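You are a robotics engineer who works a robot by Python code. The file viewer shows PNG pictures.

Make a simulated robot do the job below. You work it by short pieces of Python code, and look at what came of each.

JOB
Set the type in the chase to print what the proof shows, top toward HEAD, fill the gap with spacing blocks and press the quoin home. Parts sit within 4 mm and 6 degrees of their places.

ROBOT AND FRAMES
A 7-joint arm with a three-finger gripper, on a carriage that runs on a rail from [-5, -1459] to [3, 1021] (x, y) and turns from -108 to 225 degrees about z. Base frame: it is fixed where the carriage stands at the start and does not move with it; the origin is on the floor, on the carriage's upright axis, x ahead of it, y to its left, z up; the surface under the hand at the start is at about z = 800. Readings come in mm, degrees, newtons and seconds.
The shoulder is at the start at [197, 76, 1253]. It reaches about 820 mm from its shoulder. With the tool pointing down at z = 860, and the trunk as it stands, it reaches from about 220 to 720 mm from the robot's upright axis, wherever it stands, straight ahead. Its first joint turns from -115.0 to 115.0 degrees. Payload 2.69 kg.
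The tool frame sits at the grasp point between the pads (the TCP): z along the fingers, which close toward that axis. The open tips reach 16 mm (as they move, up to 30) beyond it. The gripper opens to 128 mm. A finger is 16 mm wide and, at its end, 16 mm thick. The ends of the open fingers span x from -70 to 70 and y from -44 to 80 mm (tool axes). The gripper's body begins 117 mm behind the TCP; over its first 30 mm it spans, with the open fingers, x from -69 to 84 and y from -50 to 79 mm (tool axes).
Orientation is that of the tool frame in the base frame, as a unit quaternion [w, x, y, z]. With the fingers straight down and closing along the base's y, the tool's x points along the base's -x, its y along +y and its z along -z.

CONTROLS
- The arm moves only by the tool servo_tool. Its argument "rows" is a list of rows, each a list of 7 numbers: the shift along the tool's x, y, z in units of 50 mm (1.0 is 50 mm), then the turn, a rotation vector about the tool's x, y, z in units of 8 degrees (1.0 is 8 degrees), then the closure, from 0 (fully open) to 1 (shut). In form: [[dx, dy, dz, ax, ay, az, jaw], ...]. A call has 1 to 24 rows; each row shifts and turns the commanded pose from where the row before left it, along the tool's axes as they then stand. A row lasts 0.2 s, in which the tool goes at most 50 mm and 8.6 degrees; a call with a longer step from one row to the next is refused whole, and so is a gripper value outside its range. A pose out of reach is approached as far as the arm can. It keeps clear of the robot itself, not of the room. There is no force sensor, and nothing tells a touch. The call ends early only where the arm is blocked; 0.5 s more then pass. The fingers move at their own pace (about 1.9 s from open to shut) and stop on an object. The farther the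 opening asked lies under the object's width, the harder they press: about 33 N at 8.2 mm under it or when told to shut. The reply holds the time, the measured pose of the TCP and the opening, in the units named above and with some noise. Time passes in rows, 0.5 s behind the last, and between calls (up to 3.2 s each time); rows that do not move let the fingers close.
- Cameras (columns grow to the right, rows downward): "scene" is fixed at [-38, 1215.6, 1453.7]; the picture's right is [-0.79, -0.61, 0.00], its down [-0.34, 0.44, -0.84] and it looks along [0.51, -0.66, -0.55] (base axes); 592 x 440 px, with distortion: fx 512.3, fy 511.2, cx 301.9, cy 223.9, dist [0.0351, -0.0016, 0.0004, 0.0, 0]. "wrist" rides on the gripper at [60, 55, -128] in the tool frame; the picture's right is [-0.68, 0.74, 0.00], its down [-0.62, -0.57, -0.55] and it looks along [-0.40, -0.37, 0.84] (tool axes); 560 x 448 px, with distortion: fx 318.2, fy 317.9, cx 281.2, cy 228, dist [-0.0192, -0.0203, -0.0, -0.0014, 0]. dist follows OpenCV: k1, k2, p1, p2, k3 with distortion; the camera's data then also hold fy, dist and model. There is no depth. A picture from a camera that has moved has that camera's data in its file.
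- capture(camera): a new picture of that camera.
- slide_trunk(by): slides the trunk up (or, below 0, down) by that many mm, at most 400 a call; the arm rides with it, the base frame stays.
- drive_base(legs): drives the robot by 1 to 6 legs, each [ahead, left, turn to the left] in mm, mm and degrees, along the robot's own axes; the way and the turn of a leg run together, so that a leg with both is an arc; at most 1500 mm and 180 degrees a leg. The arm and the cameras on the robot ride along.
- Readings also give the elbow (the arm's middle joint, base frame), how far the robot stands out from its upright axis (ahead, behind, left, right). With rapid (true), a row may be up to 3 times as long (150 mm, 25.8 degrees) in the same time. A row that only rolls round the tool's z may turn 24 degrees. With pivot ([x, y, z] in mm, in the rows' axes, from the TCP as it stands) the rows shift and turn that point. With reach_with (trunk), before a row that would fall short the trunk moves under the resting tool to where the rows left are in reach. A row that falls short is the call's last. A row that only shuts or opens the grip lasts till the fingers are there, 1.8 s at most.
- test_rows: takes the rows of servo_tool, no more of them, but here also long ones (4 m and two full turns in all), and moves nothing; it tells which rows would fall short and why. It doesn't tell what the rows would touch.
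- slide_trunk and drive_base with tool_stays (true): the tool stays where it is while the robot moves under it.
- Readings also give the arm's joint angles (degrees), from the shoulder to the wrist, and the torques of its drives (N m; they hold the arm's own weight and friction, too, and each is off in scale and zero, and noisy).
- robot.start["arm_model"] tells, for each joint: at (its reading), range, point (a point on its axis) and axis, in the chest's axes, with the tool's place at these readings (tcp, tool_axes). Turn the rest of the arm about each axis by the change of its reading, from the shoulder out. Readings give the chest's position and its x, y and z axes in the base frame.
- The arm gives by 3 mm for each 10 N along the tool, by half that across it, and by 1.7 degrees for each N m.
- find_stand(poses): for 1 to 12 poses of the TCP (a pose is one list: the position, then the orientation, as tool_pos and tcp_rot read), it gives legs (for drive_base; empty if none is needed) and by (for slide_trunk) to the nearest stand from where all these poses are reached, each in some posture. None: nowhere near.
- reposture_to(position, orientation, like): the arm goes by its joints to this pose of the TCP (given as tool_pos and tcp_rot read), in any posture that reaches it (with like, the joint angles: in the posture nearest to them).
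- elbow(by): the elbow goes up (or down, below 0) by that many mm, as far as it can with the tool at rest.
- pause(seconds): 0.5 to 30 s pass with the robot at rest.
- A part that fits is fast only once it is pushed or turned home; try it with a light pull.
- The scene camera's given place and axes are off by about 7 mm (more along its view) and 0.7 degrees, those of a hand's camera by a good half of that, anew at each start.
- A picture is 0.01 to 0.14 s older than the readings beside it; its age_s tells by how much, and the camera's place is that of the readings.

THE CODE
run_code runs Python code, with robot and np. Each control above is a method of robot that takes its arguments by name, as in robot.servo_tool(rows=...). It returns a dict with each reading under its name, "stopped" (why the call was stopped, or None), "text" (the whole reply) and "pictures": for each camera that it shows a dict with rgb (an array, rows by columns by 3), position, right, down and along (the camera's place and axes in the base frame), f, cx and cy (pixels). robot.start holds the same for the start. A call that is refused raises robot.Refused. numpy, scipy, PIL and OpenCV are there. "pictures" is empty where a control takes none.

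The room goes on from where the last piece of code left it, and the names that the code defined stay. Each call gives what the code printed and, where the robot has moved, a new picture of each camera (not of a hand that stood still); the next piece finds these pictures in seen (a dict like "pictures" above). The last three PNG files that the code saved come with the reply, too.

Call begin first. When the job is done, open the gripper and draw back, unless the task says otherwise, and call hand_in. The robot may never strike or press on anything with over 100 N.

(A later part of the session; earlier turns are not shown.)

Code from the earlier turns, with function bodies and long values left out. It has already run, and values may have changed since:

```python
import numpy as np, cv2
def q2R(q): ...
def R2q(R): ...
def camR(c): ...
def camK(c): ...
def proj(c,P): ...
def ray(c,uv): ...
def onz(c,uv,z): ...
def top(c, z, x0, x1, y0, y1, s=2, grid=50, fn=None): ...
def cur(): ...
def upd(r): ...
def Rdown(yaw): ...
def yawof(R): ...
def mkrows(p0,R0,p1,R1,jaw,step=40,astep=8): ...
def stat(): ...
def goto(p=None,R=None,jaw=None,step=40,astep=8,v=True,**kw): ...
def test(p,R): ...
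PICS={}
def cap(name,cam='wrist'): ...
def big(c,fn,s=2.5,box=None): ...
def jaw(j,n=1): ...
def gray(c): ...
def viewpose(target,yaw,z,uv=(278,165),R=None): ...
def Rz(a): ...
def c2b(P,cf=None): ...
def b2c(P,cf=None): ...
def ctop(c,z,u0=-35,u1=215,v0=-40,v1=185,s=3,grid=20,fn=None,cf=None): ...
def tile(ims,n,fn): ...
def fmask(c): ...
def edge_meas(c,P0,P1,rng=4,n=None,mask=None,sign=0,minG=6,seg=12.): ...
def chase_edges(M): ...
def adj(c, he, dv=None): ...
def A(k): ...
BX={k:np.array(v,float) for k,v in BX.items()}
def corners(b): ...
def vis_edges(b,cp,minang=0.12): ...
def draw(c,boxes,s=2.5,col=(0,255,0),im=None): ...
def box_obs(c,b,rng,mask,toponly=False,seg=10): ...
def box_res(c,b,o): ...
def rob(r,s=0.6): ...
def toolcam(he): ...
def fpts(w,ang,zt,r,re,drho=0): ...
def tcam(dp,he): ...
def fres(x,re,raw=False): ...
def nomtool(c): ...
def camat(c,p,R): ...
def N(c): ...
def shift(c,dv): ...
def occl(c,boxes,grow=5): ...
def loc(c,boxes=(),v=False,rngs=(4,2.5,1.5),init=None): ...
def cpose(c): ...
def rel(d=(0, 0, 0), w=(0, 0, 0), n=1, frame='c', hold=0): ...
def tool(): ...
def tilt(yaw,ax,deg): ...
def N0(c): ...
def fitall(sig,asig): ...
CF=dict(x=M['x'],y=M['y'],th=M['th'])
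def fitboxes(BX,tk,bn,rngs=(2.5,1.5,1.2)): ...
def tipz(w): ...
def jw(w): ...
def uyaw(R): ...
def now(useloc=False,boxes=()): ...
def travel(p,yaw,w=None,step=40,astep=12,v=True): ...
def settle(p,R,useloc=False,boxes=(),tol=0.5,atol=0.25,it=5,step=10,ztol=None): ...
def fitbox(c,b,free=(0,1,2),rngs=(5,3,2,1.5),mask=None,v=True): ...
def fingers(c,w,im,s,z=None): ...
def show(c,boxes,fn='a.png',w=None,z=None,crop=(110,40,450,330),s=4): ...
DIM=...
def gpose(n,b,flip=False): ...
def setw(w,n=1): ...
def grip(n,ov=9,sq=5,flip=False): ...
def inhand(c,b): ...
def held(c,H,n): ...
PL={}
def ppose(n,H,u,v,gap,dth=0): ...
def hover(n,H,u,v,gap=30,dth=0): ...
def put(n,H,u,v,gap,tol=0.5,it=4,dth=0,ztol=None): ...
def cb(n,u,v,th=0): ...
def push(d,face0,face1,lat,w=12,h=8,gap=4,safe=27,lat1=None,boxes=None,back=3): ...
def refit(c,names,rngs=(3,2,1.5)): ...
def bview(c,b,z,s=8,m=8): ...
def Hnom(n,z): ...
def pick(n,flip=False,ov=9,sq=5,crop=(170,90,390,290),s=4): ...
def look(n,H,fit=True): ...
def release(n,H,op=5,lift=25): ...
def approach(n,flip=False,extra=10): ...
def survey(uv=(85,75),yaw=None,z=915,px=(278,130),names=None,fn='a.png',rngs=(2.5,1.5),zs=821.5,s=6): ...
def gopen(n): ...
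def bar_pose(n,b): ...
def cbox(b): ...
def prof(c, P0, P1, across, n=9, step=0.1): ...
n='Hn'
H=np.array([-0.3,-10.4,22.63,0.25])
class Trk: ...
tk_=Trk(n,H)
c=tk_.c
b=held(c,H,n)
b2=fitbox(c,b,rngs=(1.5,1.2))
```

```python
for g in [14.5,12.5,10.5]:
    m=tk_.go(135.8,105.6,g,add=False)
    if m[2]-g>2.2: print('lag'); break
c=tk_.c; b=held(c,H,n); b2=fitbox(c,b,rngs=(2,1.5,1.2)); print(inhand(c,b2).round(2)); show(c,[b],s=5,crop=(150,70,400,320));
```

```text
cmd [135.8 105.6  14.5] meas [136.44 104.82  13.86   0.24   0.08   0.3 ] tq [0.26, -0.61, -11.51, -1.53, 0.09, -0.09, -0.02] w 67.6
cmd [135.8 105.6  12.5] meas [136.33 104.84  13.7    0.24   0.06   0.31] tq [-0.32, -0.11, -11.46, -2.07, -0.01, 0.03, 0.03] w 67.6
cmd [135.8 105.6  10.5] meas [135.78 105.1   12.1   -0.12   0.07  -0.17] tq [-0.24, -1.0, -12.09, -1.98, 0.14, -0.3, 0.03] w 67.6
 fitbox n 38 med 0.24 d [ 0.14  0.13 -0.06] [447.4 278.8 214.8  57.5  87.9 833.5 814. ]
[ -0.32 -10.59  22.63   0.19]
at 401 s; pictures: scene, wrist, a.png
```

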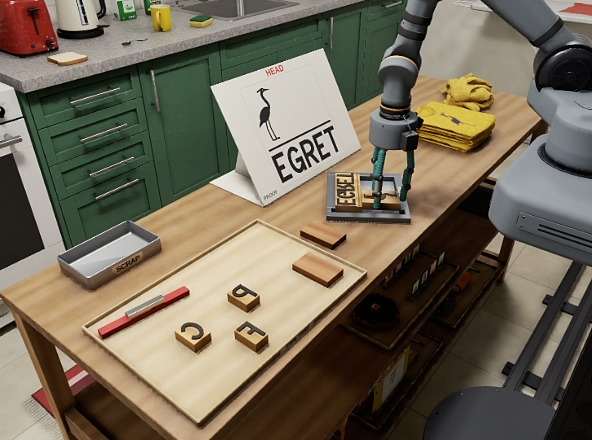

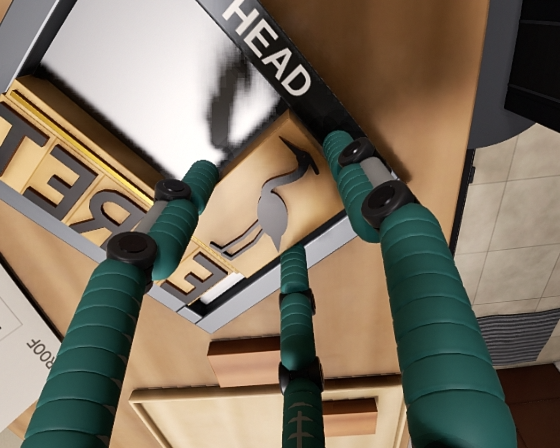

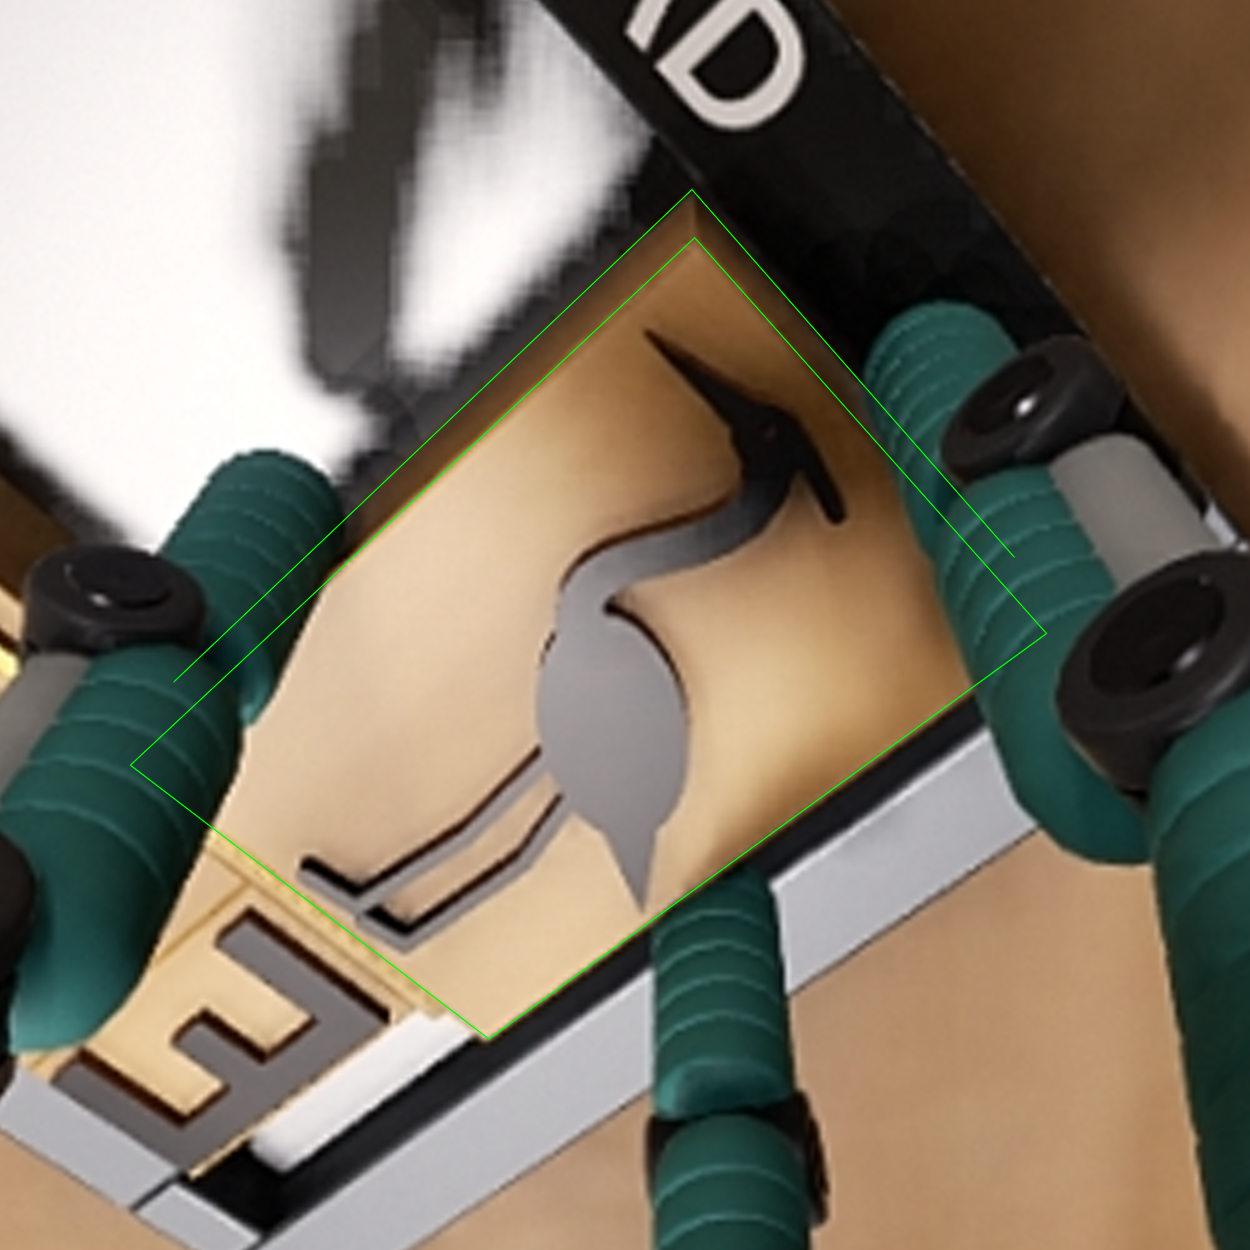

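```python
for g in [7.5,4.5,2.0]:
    m=tk_.go(135.8,105.8,g,add=False)
    if m[2]-g>2.6: print('lag'); break
else:
    c=release(n,H,op=5); show(c,PL.values(),s=4,crop=(110,40,450,330))
```

```text
cmd [135.8 105.8   7.5] meas [136.06 105.15   7.99  -0.21   0.12  -0.21] tq [0.09, -0.33, -11.82, -2.33, -0.04, 0.06, 0.01] w 67.6
cmd [135.8 105.8   4.5] meas [135.82 105.23   5.16  -0.22  -0.04  -0.17] tq [0.13, -0.52, -11.56, -1.89, 0.09, 0.05, 0.01] w 67.6
cmd [135.8 105.8   2. ] meas [135.89 105.06   2.55  -0.18   0.01  -0.2 ] tq [0.24, -0.24, -11.81, -1.68, -0.06, 0.02, 0.06] w 67.6
 opened 73.6
 fitbox n 51 med 0.19 d [ 0.32 -0.27  0.09] [447.4 278.4 214.9  57.5  87.9 821.4 801.9]
Hn [135.49 105.03  -0.11 106.74 164.24  61.08 148.98   0.  ]
at 405 s; pictures: scene, wrist, a.png
```

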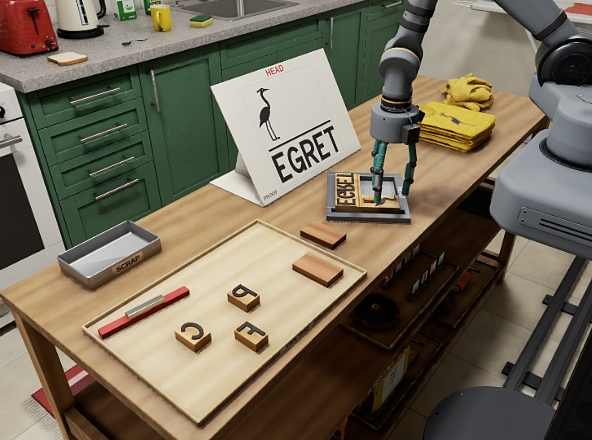

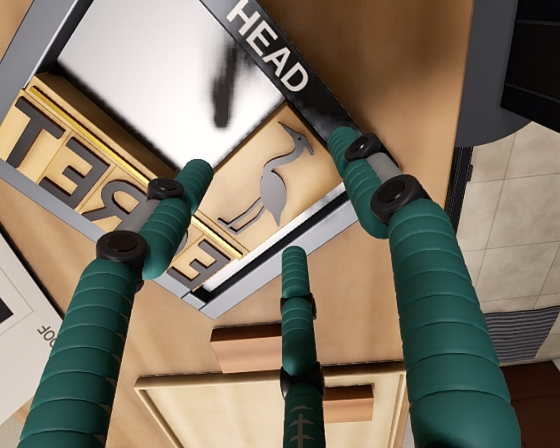

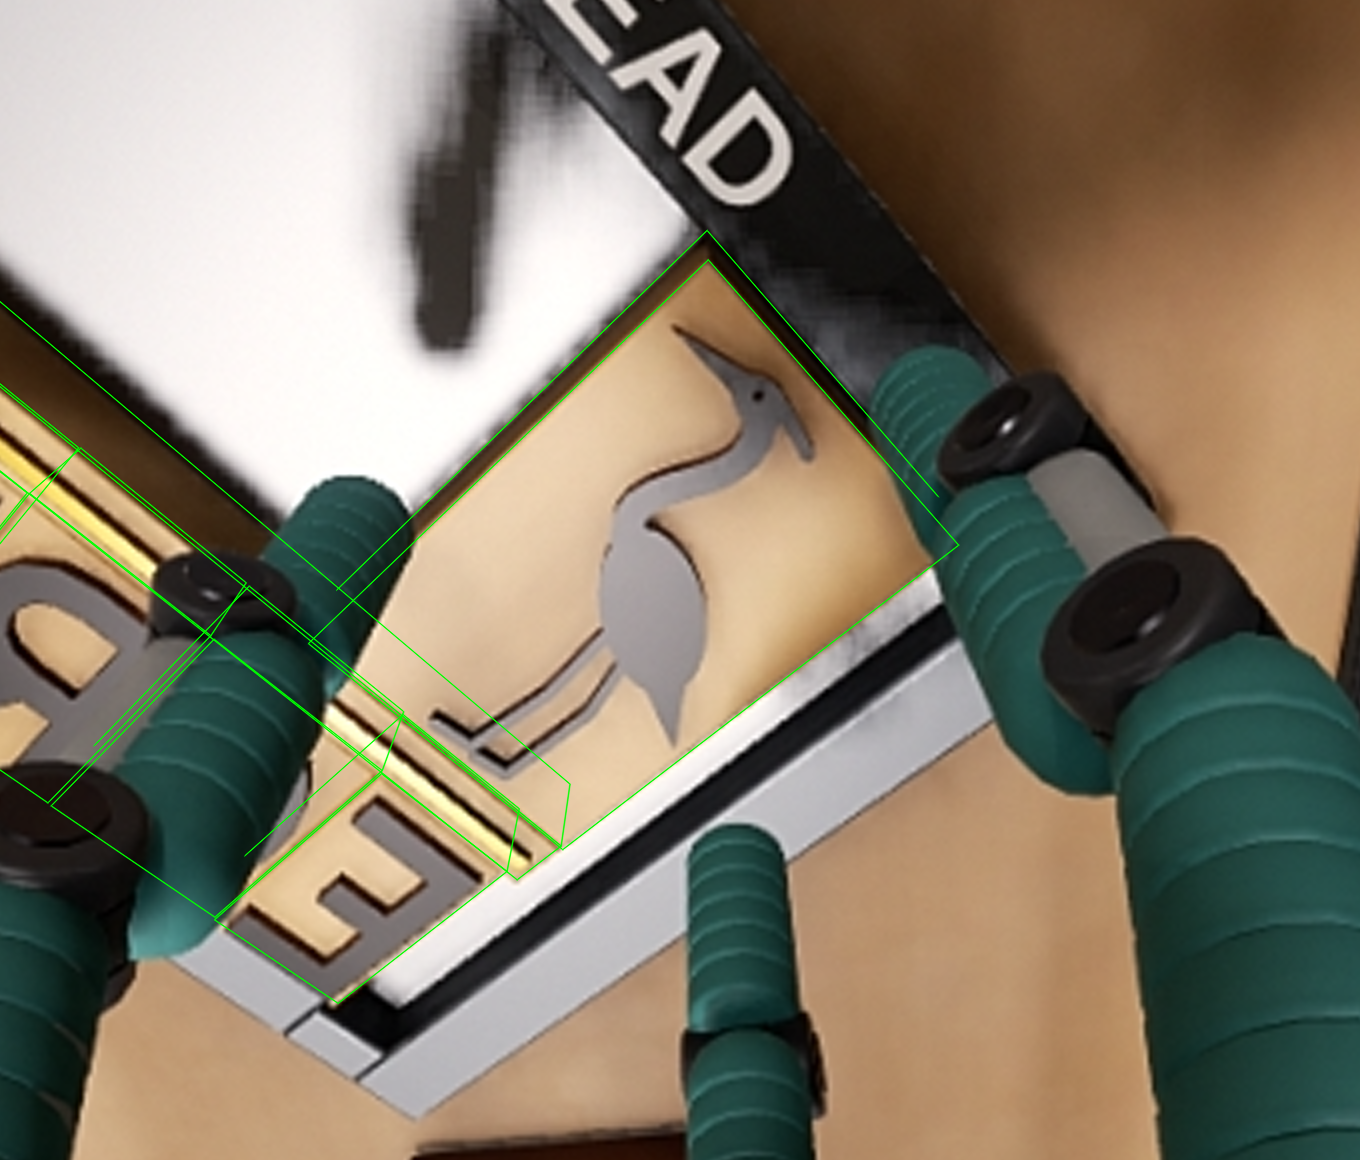

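```python
n='S1'; DIM[n]=(51.9,87.8); BX[n][3:]=[51.9,87.8,819.7,804.0]
c=approach(n); b=fitbox(c,BX[n],free=(0,1,2,3,4),rngs=(2,1.5)); H=pick(n,ov=7.5,crop=(130,50,430,330),s=3)
c,b=hover(n,H,62,108,gap=28)
b2=fitbox(c,b,free=(0,1,2,3,4),rngs=(2.5,1.5,1.2)); print(inhand(c,b2).round(2)); show(c,[b2],s=5,crop=(150,70,400,320));
```

```text
t 414.9 pos [434.8 567.4 870.2] yaw -91.1 zax [ 0.001  0.004 -1.   ] w 72.4 J [11.9, -66.0, 47.1, 104.5, -8.3, 32.4, 137.1] base [1.4, 294.2, -0.1]
 fitbox n 54 med 0.19 d [-1.21 -1.01 -0.65] [417.2 566.7  -1.8  51.9  87.8 819.7 804. ]
 fitbox n 55 med 0.1 d [-0.52 -0.47 -0.15 -0.4  -0.22] [417.3 566.7  -1.6  51.5  87.6 819.7 804. ]
 settle 2 err [1.03 0.85 0.9 ] [ 0.03 -0.14  0.14]
 settle 4 err [0.96 0.48 0.89] [-0.2  -0.14  0.49]
width 60.7 expected 62.4 [0.18, -0.38, -13.1, -2.57, 0.0, -0.02, 0.04]
60.7
 fitbox n 31 med 0.25 d [-0.44 -0.21  0.71] [416.5 567.6  -1.2  51.9  87.8 858.6 842.9]
in hand [ -0.23 -13.12  21.52   0.71] nominal [  0.   -12.7   21.52   0.  ]
t 429.0 pos [477.9 208.2 915.8] yaw 125.3 zax [ 0.007 -0.004 -1.   ] w 60.7 J [50.9, -57.3, 33.0, 121.4, -7.8, 29.2, -125.9] base [1.4, 294.2, -0.1]
 loc n 80 med 0.17 dv [ 0.57 -0.26  0.69  0.   -0.01  0.16]
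 in hand fit [ -0.1  -13.12  21.52   0.28]
 chase [ 63.73 106.73   0.01  37.78  89.68  62.83 150.63  27.26] w 60.7
 fitbox n 34 med 0.17 d [ 0.25  0.21  0.44 -0.43 -0.68] [487.4 218.9 215.4  51.5  87.1 844.9 829.2]
[ -0.03 -13.02  21.52   0.44]
at 430 s; pictures: scene, wrist, b.png, a.png
```

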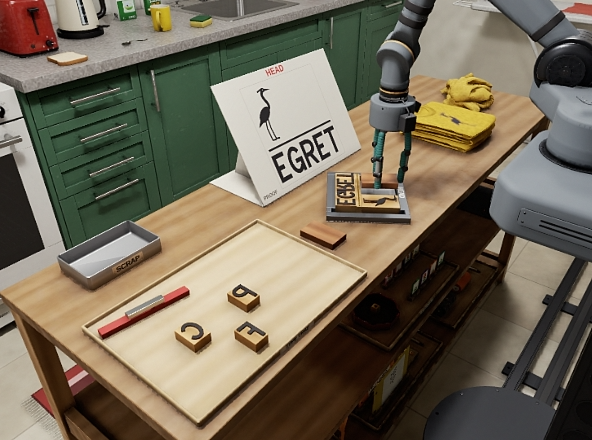

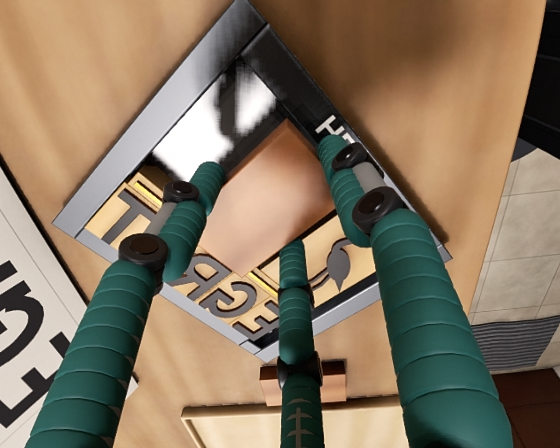

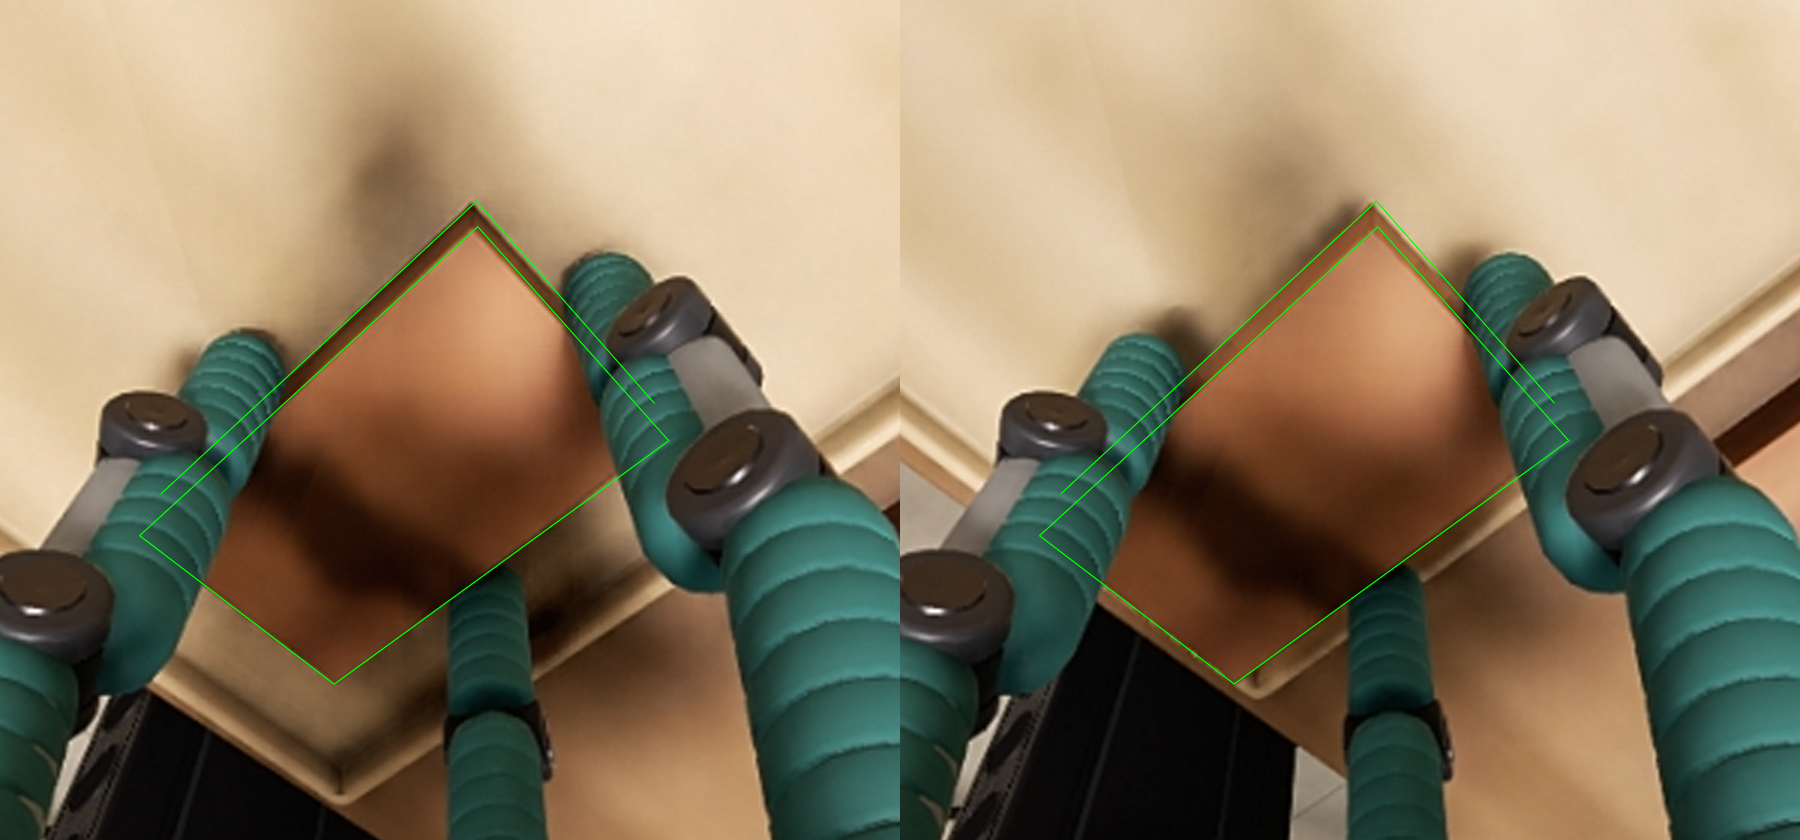

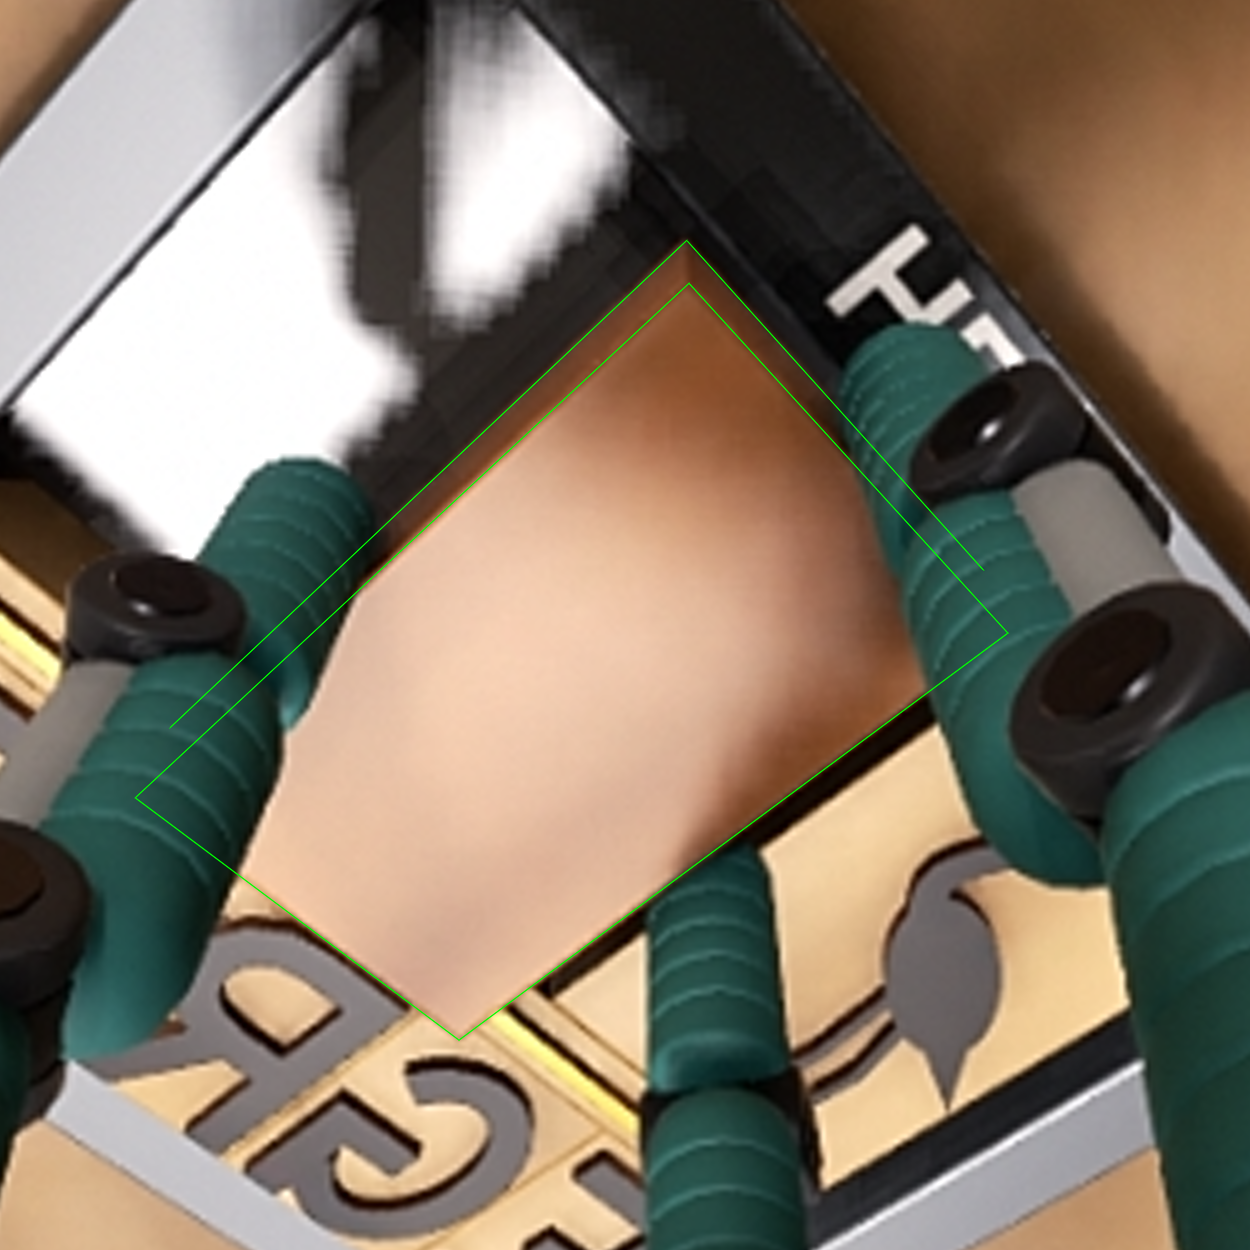

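```python
H=np.array([-0.05,-13.05,21.52,0.3])
for k in ['S1','S2']: DIM[k]=(51.5,87.4); BX[k][3:5]=DIM[k]
tk_=Trk(n,H); tk_.meas()
for g in [25,22,19,17]: tk_.go(61.7,108,g)
tk_.go(61.7,106.5,16.8); tk_.go(61.7,105.2,16.8,add=False)
for g in [14.5,12.5,10.5]:
    m=tk_.go(61.7,105.3,g,add=False)
    if m[2]-g>2.2: print('lag'); break
c=tk_.c; b=held(c,H,n); b2=fitbox(c,b,rngs=(2,1.5,1.2)); print(inhand(c,b2).round(2)); show(c,[b],s=5,crop=(150,70,400,320));
```

```text
cmd [ 61.7 108.   25. ] meas [ 61.62 107.61  26.8    0.03  -0.15   0.31] tq [0.61, -0.1, -11.94, -2.18, 0.02, -0.05, -0.02] w 60.7
cmd [ 61.7 108.   22. ] meas [ 60.93 108.11  23.07   0.04   0.18  -0.07] tq [-0.44, -0.04, -12.04, -2.37, 0.04, 0.13, 0.03] w 60.7
cmd [ 61.7 108.   19. ] meas [ 60.73 109.55  19.82   0.05   0.1   -0.04] tq [0.84, -0.74, -12.02, -1.91, 0.11, 0.05, 0.07] w 60.7
cmd [ 61.7 108.   17. ] meas [ 60.83 108.64  17.82   0.09   0.06  -0.05] tq [0.14, -0.18, -12.23, -2.08, 0.07, -0.07, 0.03] w 60.7
cmd [ 61.7 106.5  16.8] meas [ 61.05 106.51  16.24   0.07   0.04  -0.07] tq [-0.1, -0.13, -12.18, -2.14, -0.1, 0.01, 0.04] w 60.7
cmd [ 61.7 105.2  16.8] meas [ 61.05 105.3   16.26   0.07   0.09  -0.05] tq [-0.57, 0.06, -11.98, -2.52, -0.11, -0.03, 0.02] w 60.7
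cmd [ 61.7 105.3  14.5] meas [ 61.14 105.09  14.79   0.14   0.09  -0.19] tq [-0.67, -0.66, -12.9, -2.79, 0.0, -0.6, -0.02] w 60.7
cmd [ 61.7 105.3  12.5] meas [ 61.17 105.1   12.69   0.06   0.12  -0.18] tq [-1.19, -0.73, -12.71, -2.79, -0.02, -0.36, -0.04] w 60.7
cmd [ 61.7 105.3  10.5] meas [ 61.37 105.09  10.89   0.14   0.12  -0.16] tq [-1.17, -0.6, -12.36, -2.61, 0.02, -0.59, 0.01] w 60.7
 fitbox n 34 med 0.11 d [ 0.02 -0.09  0.29] [489.9 217.6 215.1  51.5  87.4 828.5 812.8]
[  0.04 -13.01  21.52   0.59]
at 436 s; pictures: scene, wrist, a.png
```

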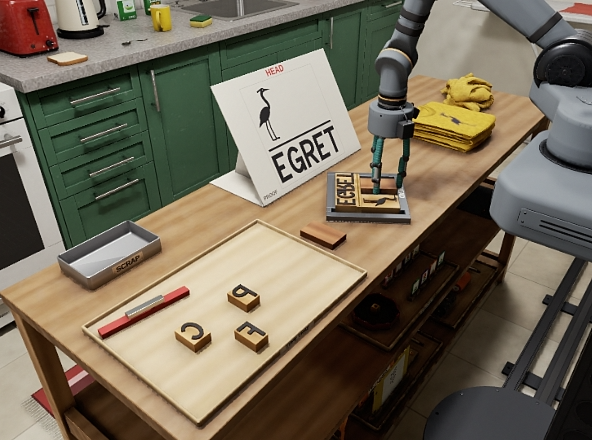

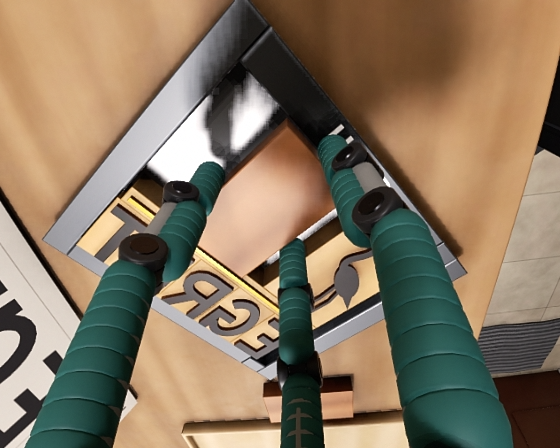

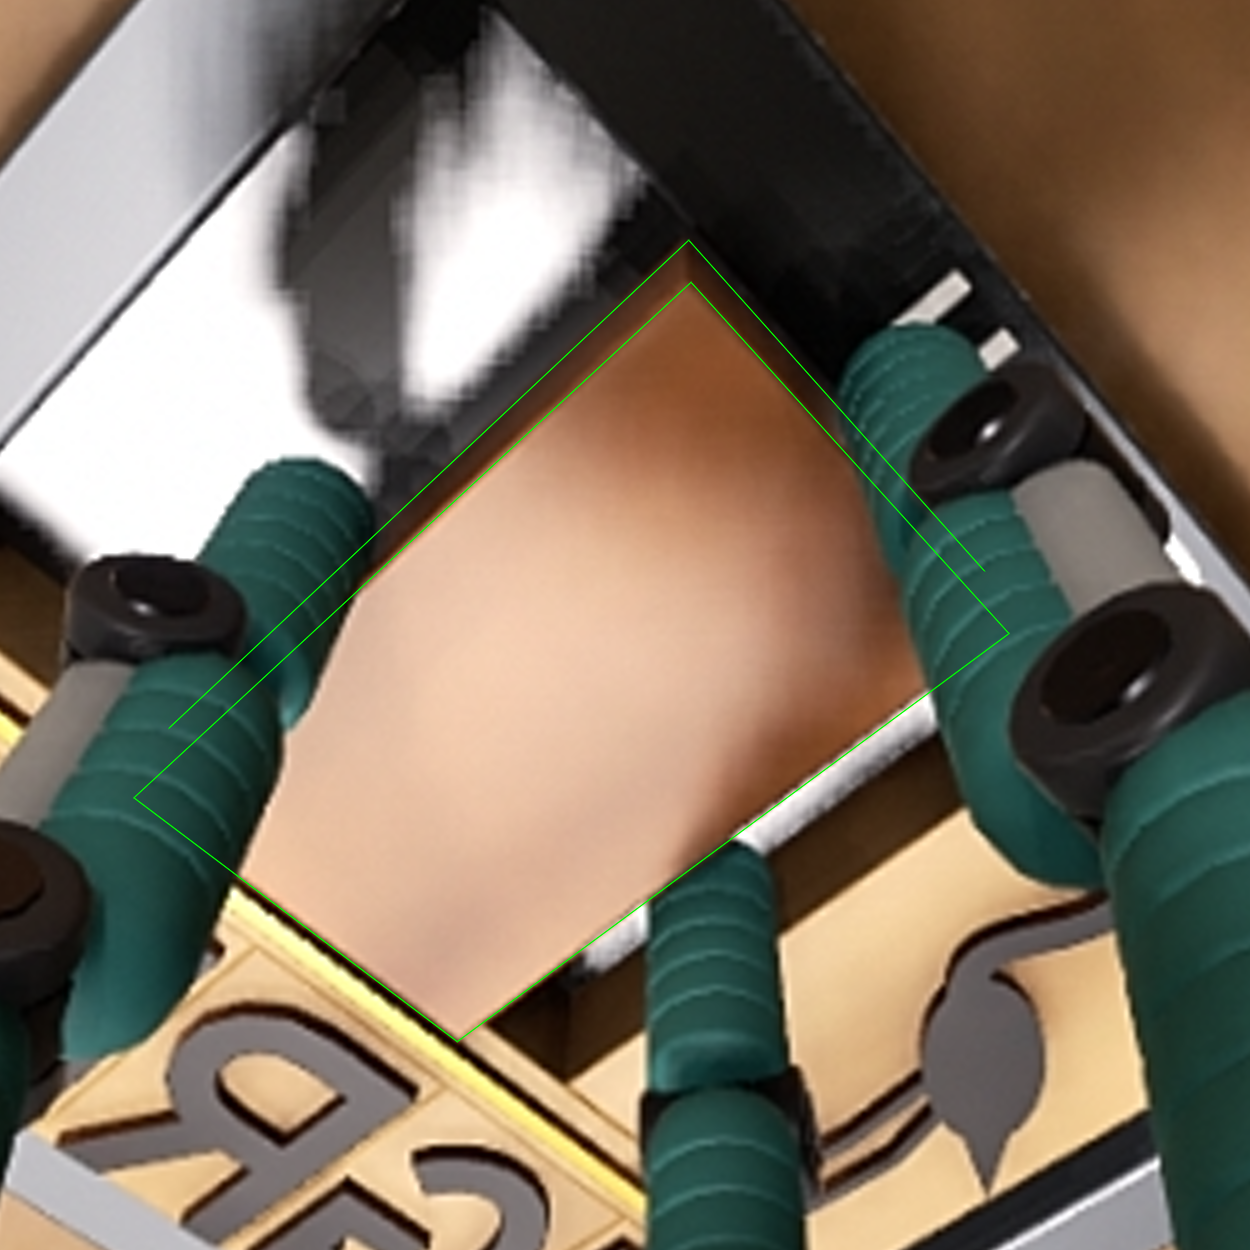

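```python
tk_.go(62.8,105.9,8.8,add=False); tk_.go(62.8,105.9,7.3,add=False)
c=release(n,H,op=4); b=fitbox(c,PL[n],free=(0,1,2,'z'),rngs=(2,1.5)); show(c,[PL[n]],s=4,crop=(110,40,450,330));
```

```text
cmd [ 62.8 105.9   8.8] meas [ 63.34 105.23   8.73   0.08   0.13  -0.07] tq [-0.49, -0.29, -12.8, -2.0, -0.01, 0.0, -0.03] w 60.7
cmd [ 62.8 105.9   7.3] meas [ 63.53 105.31   7.4    0.07   0.03  -0.06] tq [0.02, -0.22, -12.79, -1.99, -0.01, 0.0, 0.02] w 60.7
 opened 65.8
 fitbox n 46 med 0.1 d [-0.12  0.07 -0.25] [488.3 219.4 214.7  51.5  87.4 817.6 801.9]
S1 [ 63.66 105.41  -0.31  37.91  89.41  61.71 149.11   0.  ]
 fitbox n 45 med 0.07 d [ 0.02  0.09  0.01 -0.23] [488.3 219.5 214.7  51.5  87.4 817.4 801.7]
at 440 s; pictures: scene, wrist, a.png
```

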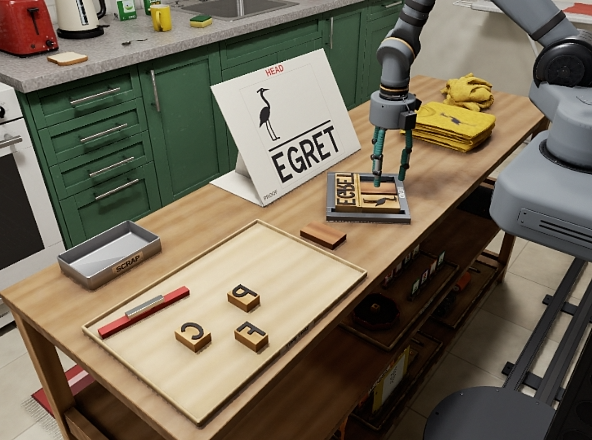

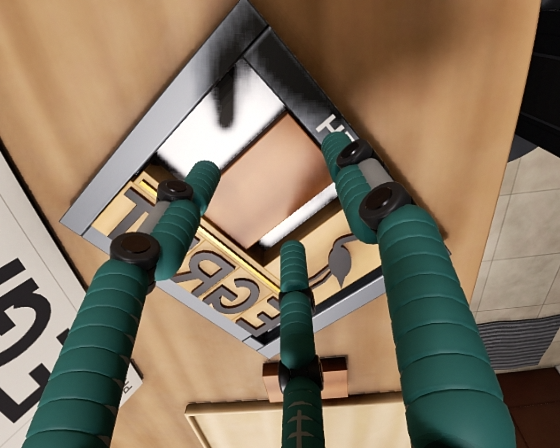

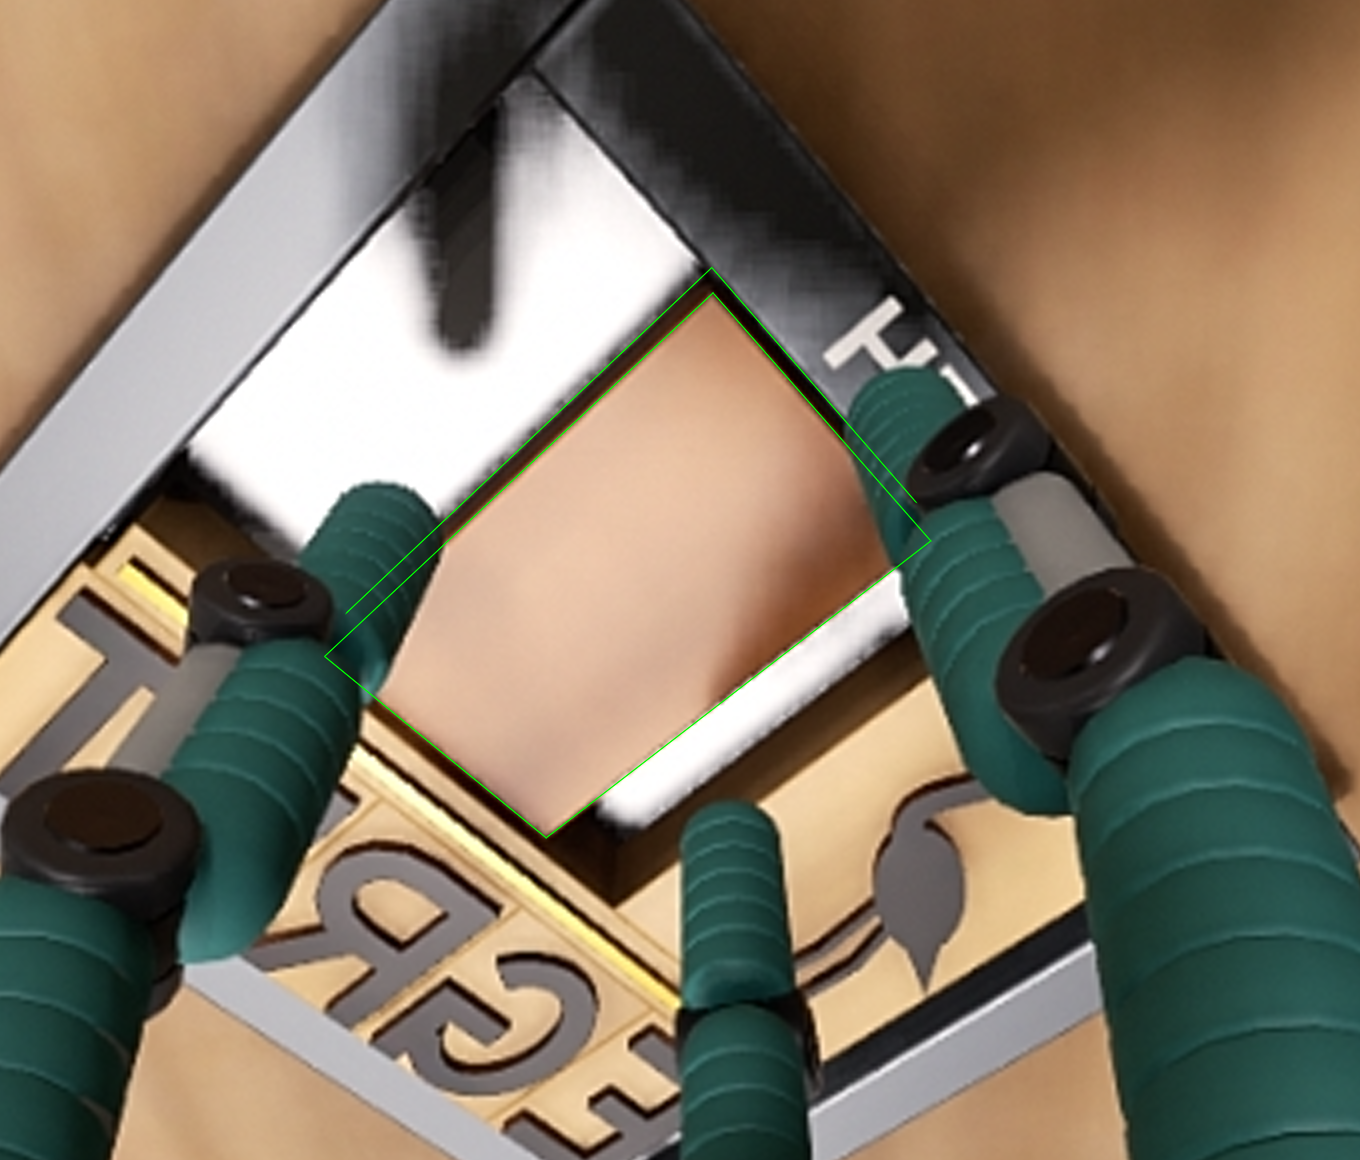

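```python
c=now(); travel([*c['p'][:2],895],uyaw(c['R']),w=3,v=False)
c=push('+u',37.9,55.4,105.5,w=3,h=7,gap=3.6); stat()
PL[n]=cb(n,81,105.4); refit(c,['S1'],(3,2,1.5)); show(c,[PL['S1'],PL['Hn']],s=4,crop=(110,40,450,330));
```

```text
settle 2 err [-0.17  0.93  0.06] [ 0.06 -0.01 -0.29]
 settle 3 err [-0.59 -0.05  0.2 ] [ 0.07 -0.09 -0.17]
 settle 1 err [ 0.17  0.85 -1.23] [0.07 0.02 0.24]
pusher face at 54.86 target 55.4 lat 105.0 h 6.3 [0.03, -0.38, -11.75, -1.65, 0.09, -0.07, -0.05] 3.2
t 458.0 pos [503.3 200.3 865. ] yaw -145.2 zax [ 0.003 -0.003 -1.   ] w 3.2 J [37.3, -37.4, 43.1, 121.7, -4.9, 17.4, 141.7] base [1.4, 294.2, -0.1]
S1 [ 80.52 105.4   -0.13  54.77 106.27  61.7  149.1    0.  ]
at 458 s; pictures: scene, wrist, a.png
```

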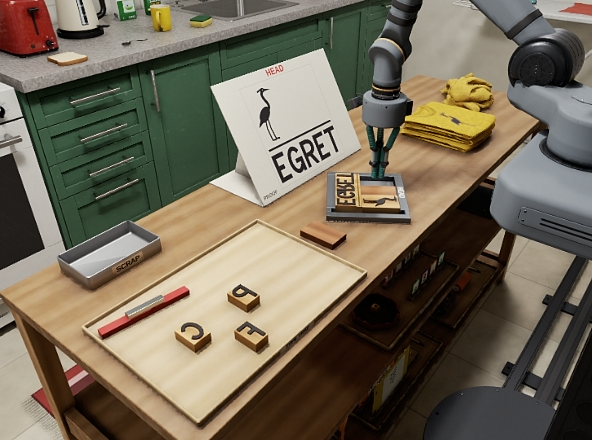

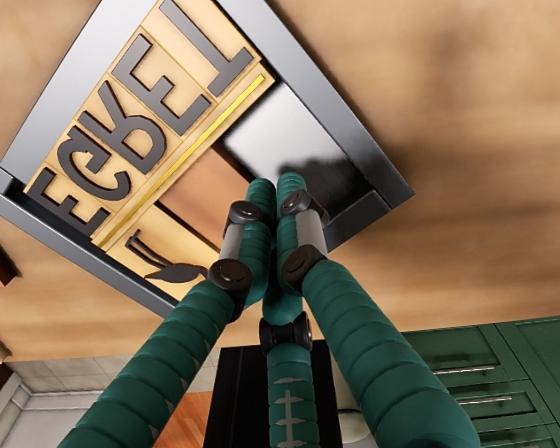

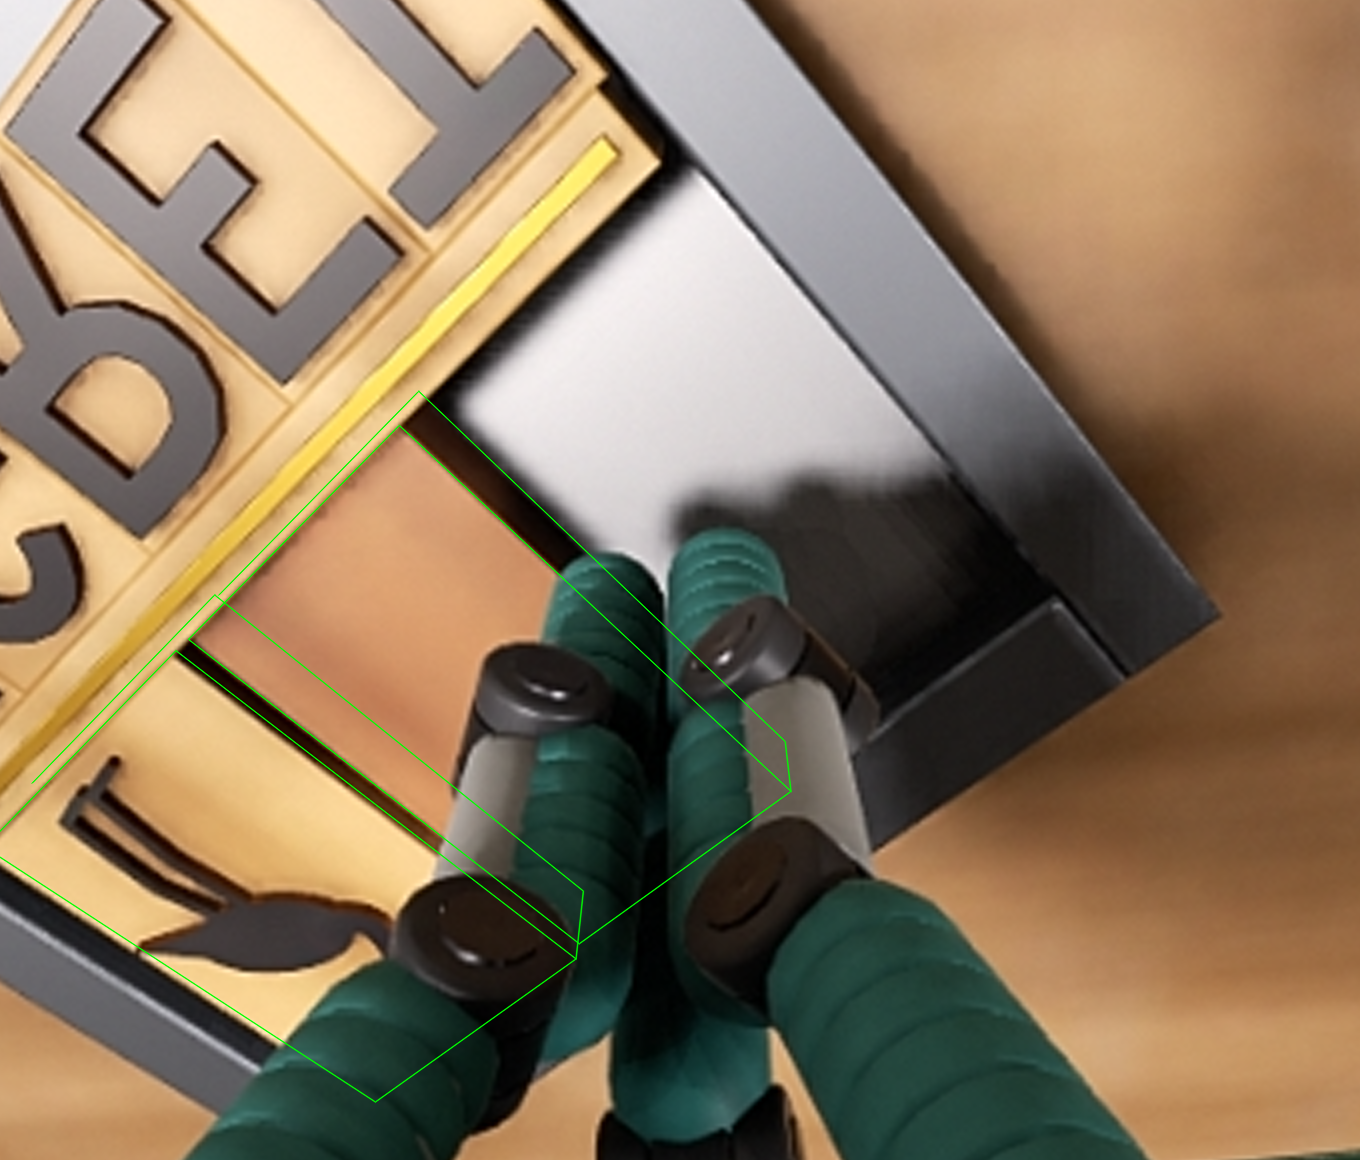

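```python
n='S2'; BX[n]=np.array([484.3,462.3,-0.6,51.5,87.4,815.6,800.0])
c=approach(n); b=fitbox(c,BX[n],free=(0,1,2,3,4),rngs=(2,1.5)); show(c,[BX[n]],w=gopen(n)+10,z=810,s=4);
```

```text
t 463.0 pos [498.7 463.5 864.2] yaw -90.2 zax [-0.003  0.    -1.   ] w 72.2 J [13.2, -48.9, 46.1, 111.8, -6.4, 25.8, 119.4] base [1.4, 294.2, -0.1]
 fitbox n 15 med 0.06 d [-0.02 -0.37  0.59] [484.3 461.9  -0.   51.5  87.4 815.6 800. ]
 fitbox n 15 med 0.03 d [ 0.06 -0.14  0.05 -0.07 -0.31] [484.4 462.   -0.3  51.4  87.1 815.6 800. ]
at 463 s; pictures: scene, wrist, a.png
```

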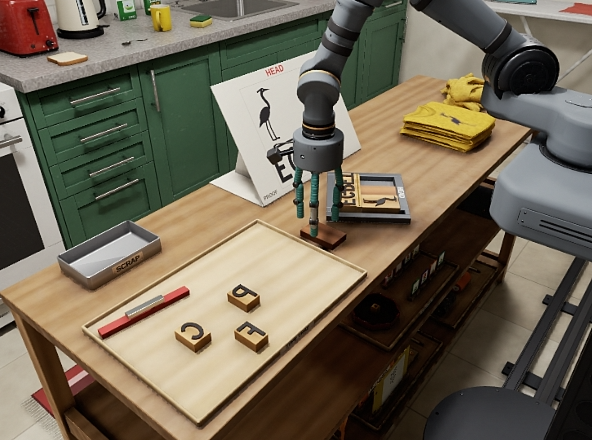

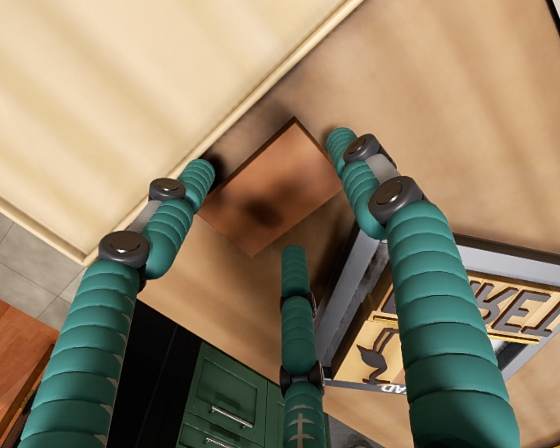

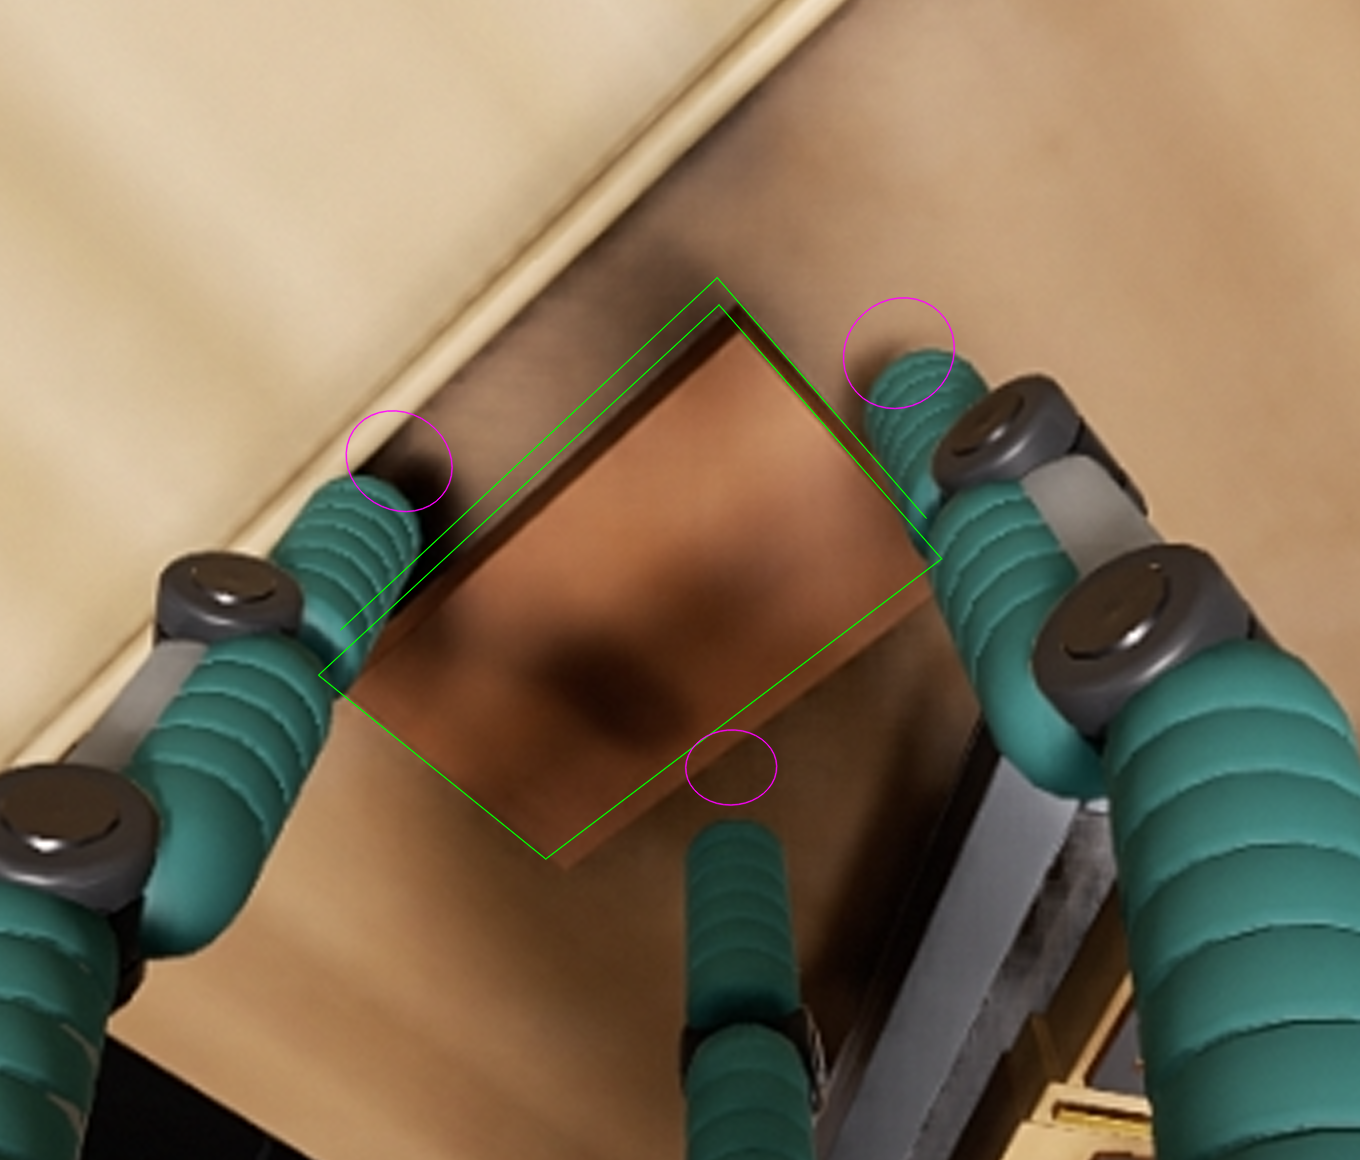

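```python
BX[n][1]=457.5; BX[n]=fitbox(c,BX[n],rngs=(3,2,1.5))
xy,yw=gpose(n,BX[n]); setw(gopen(n)+7); c=settle([*xy,815.6+38],Rdown(yw),tol=.7,it=3)
b=fitbox(c,BX[n],rngs=(3,2,1.5)); BX[n][:3]=(b[:3]+BX[n][:3])/2
show(c,[b],w=gopen(n)+7,z=810,s=4);
```

```text
fitbox n 51 med 0.23 d [-0.08  0.06 -0.14] [484.2 457.6  -0.4  51.5  87.4 815.6 800. ]
 settle 3 err [-0.3  -0.84  0.54] [ 0.03 -0.12 -0.22]
 fitbox n 44 med 0.31 d [-0.26  0.42 -0.29] [484.  458.   -0.7  51.5  87.4 815.6 800. ]
at 465 s; pictures: scene, wrist, a.png
```

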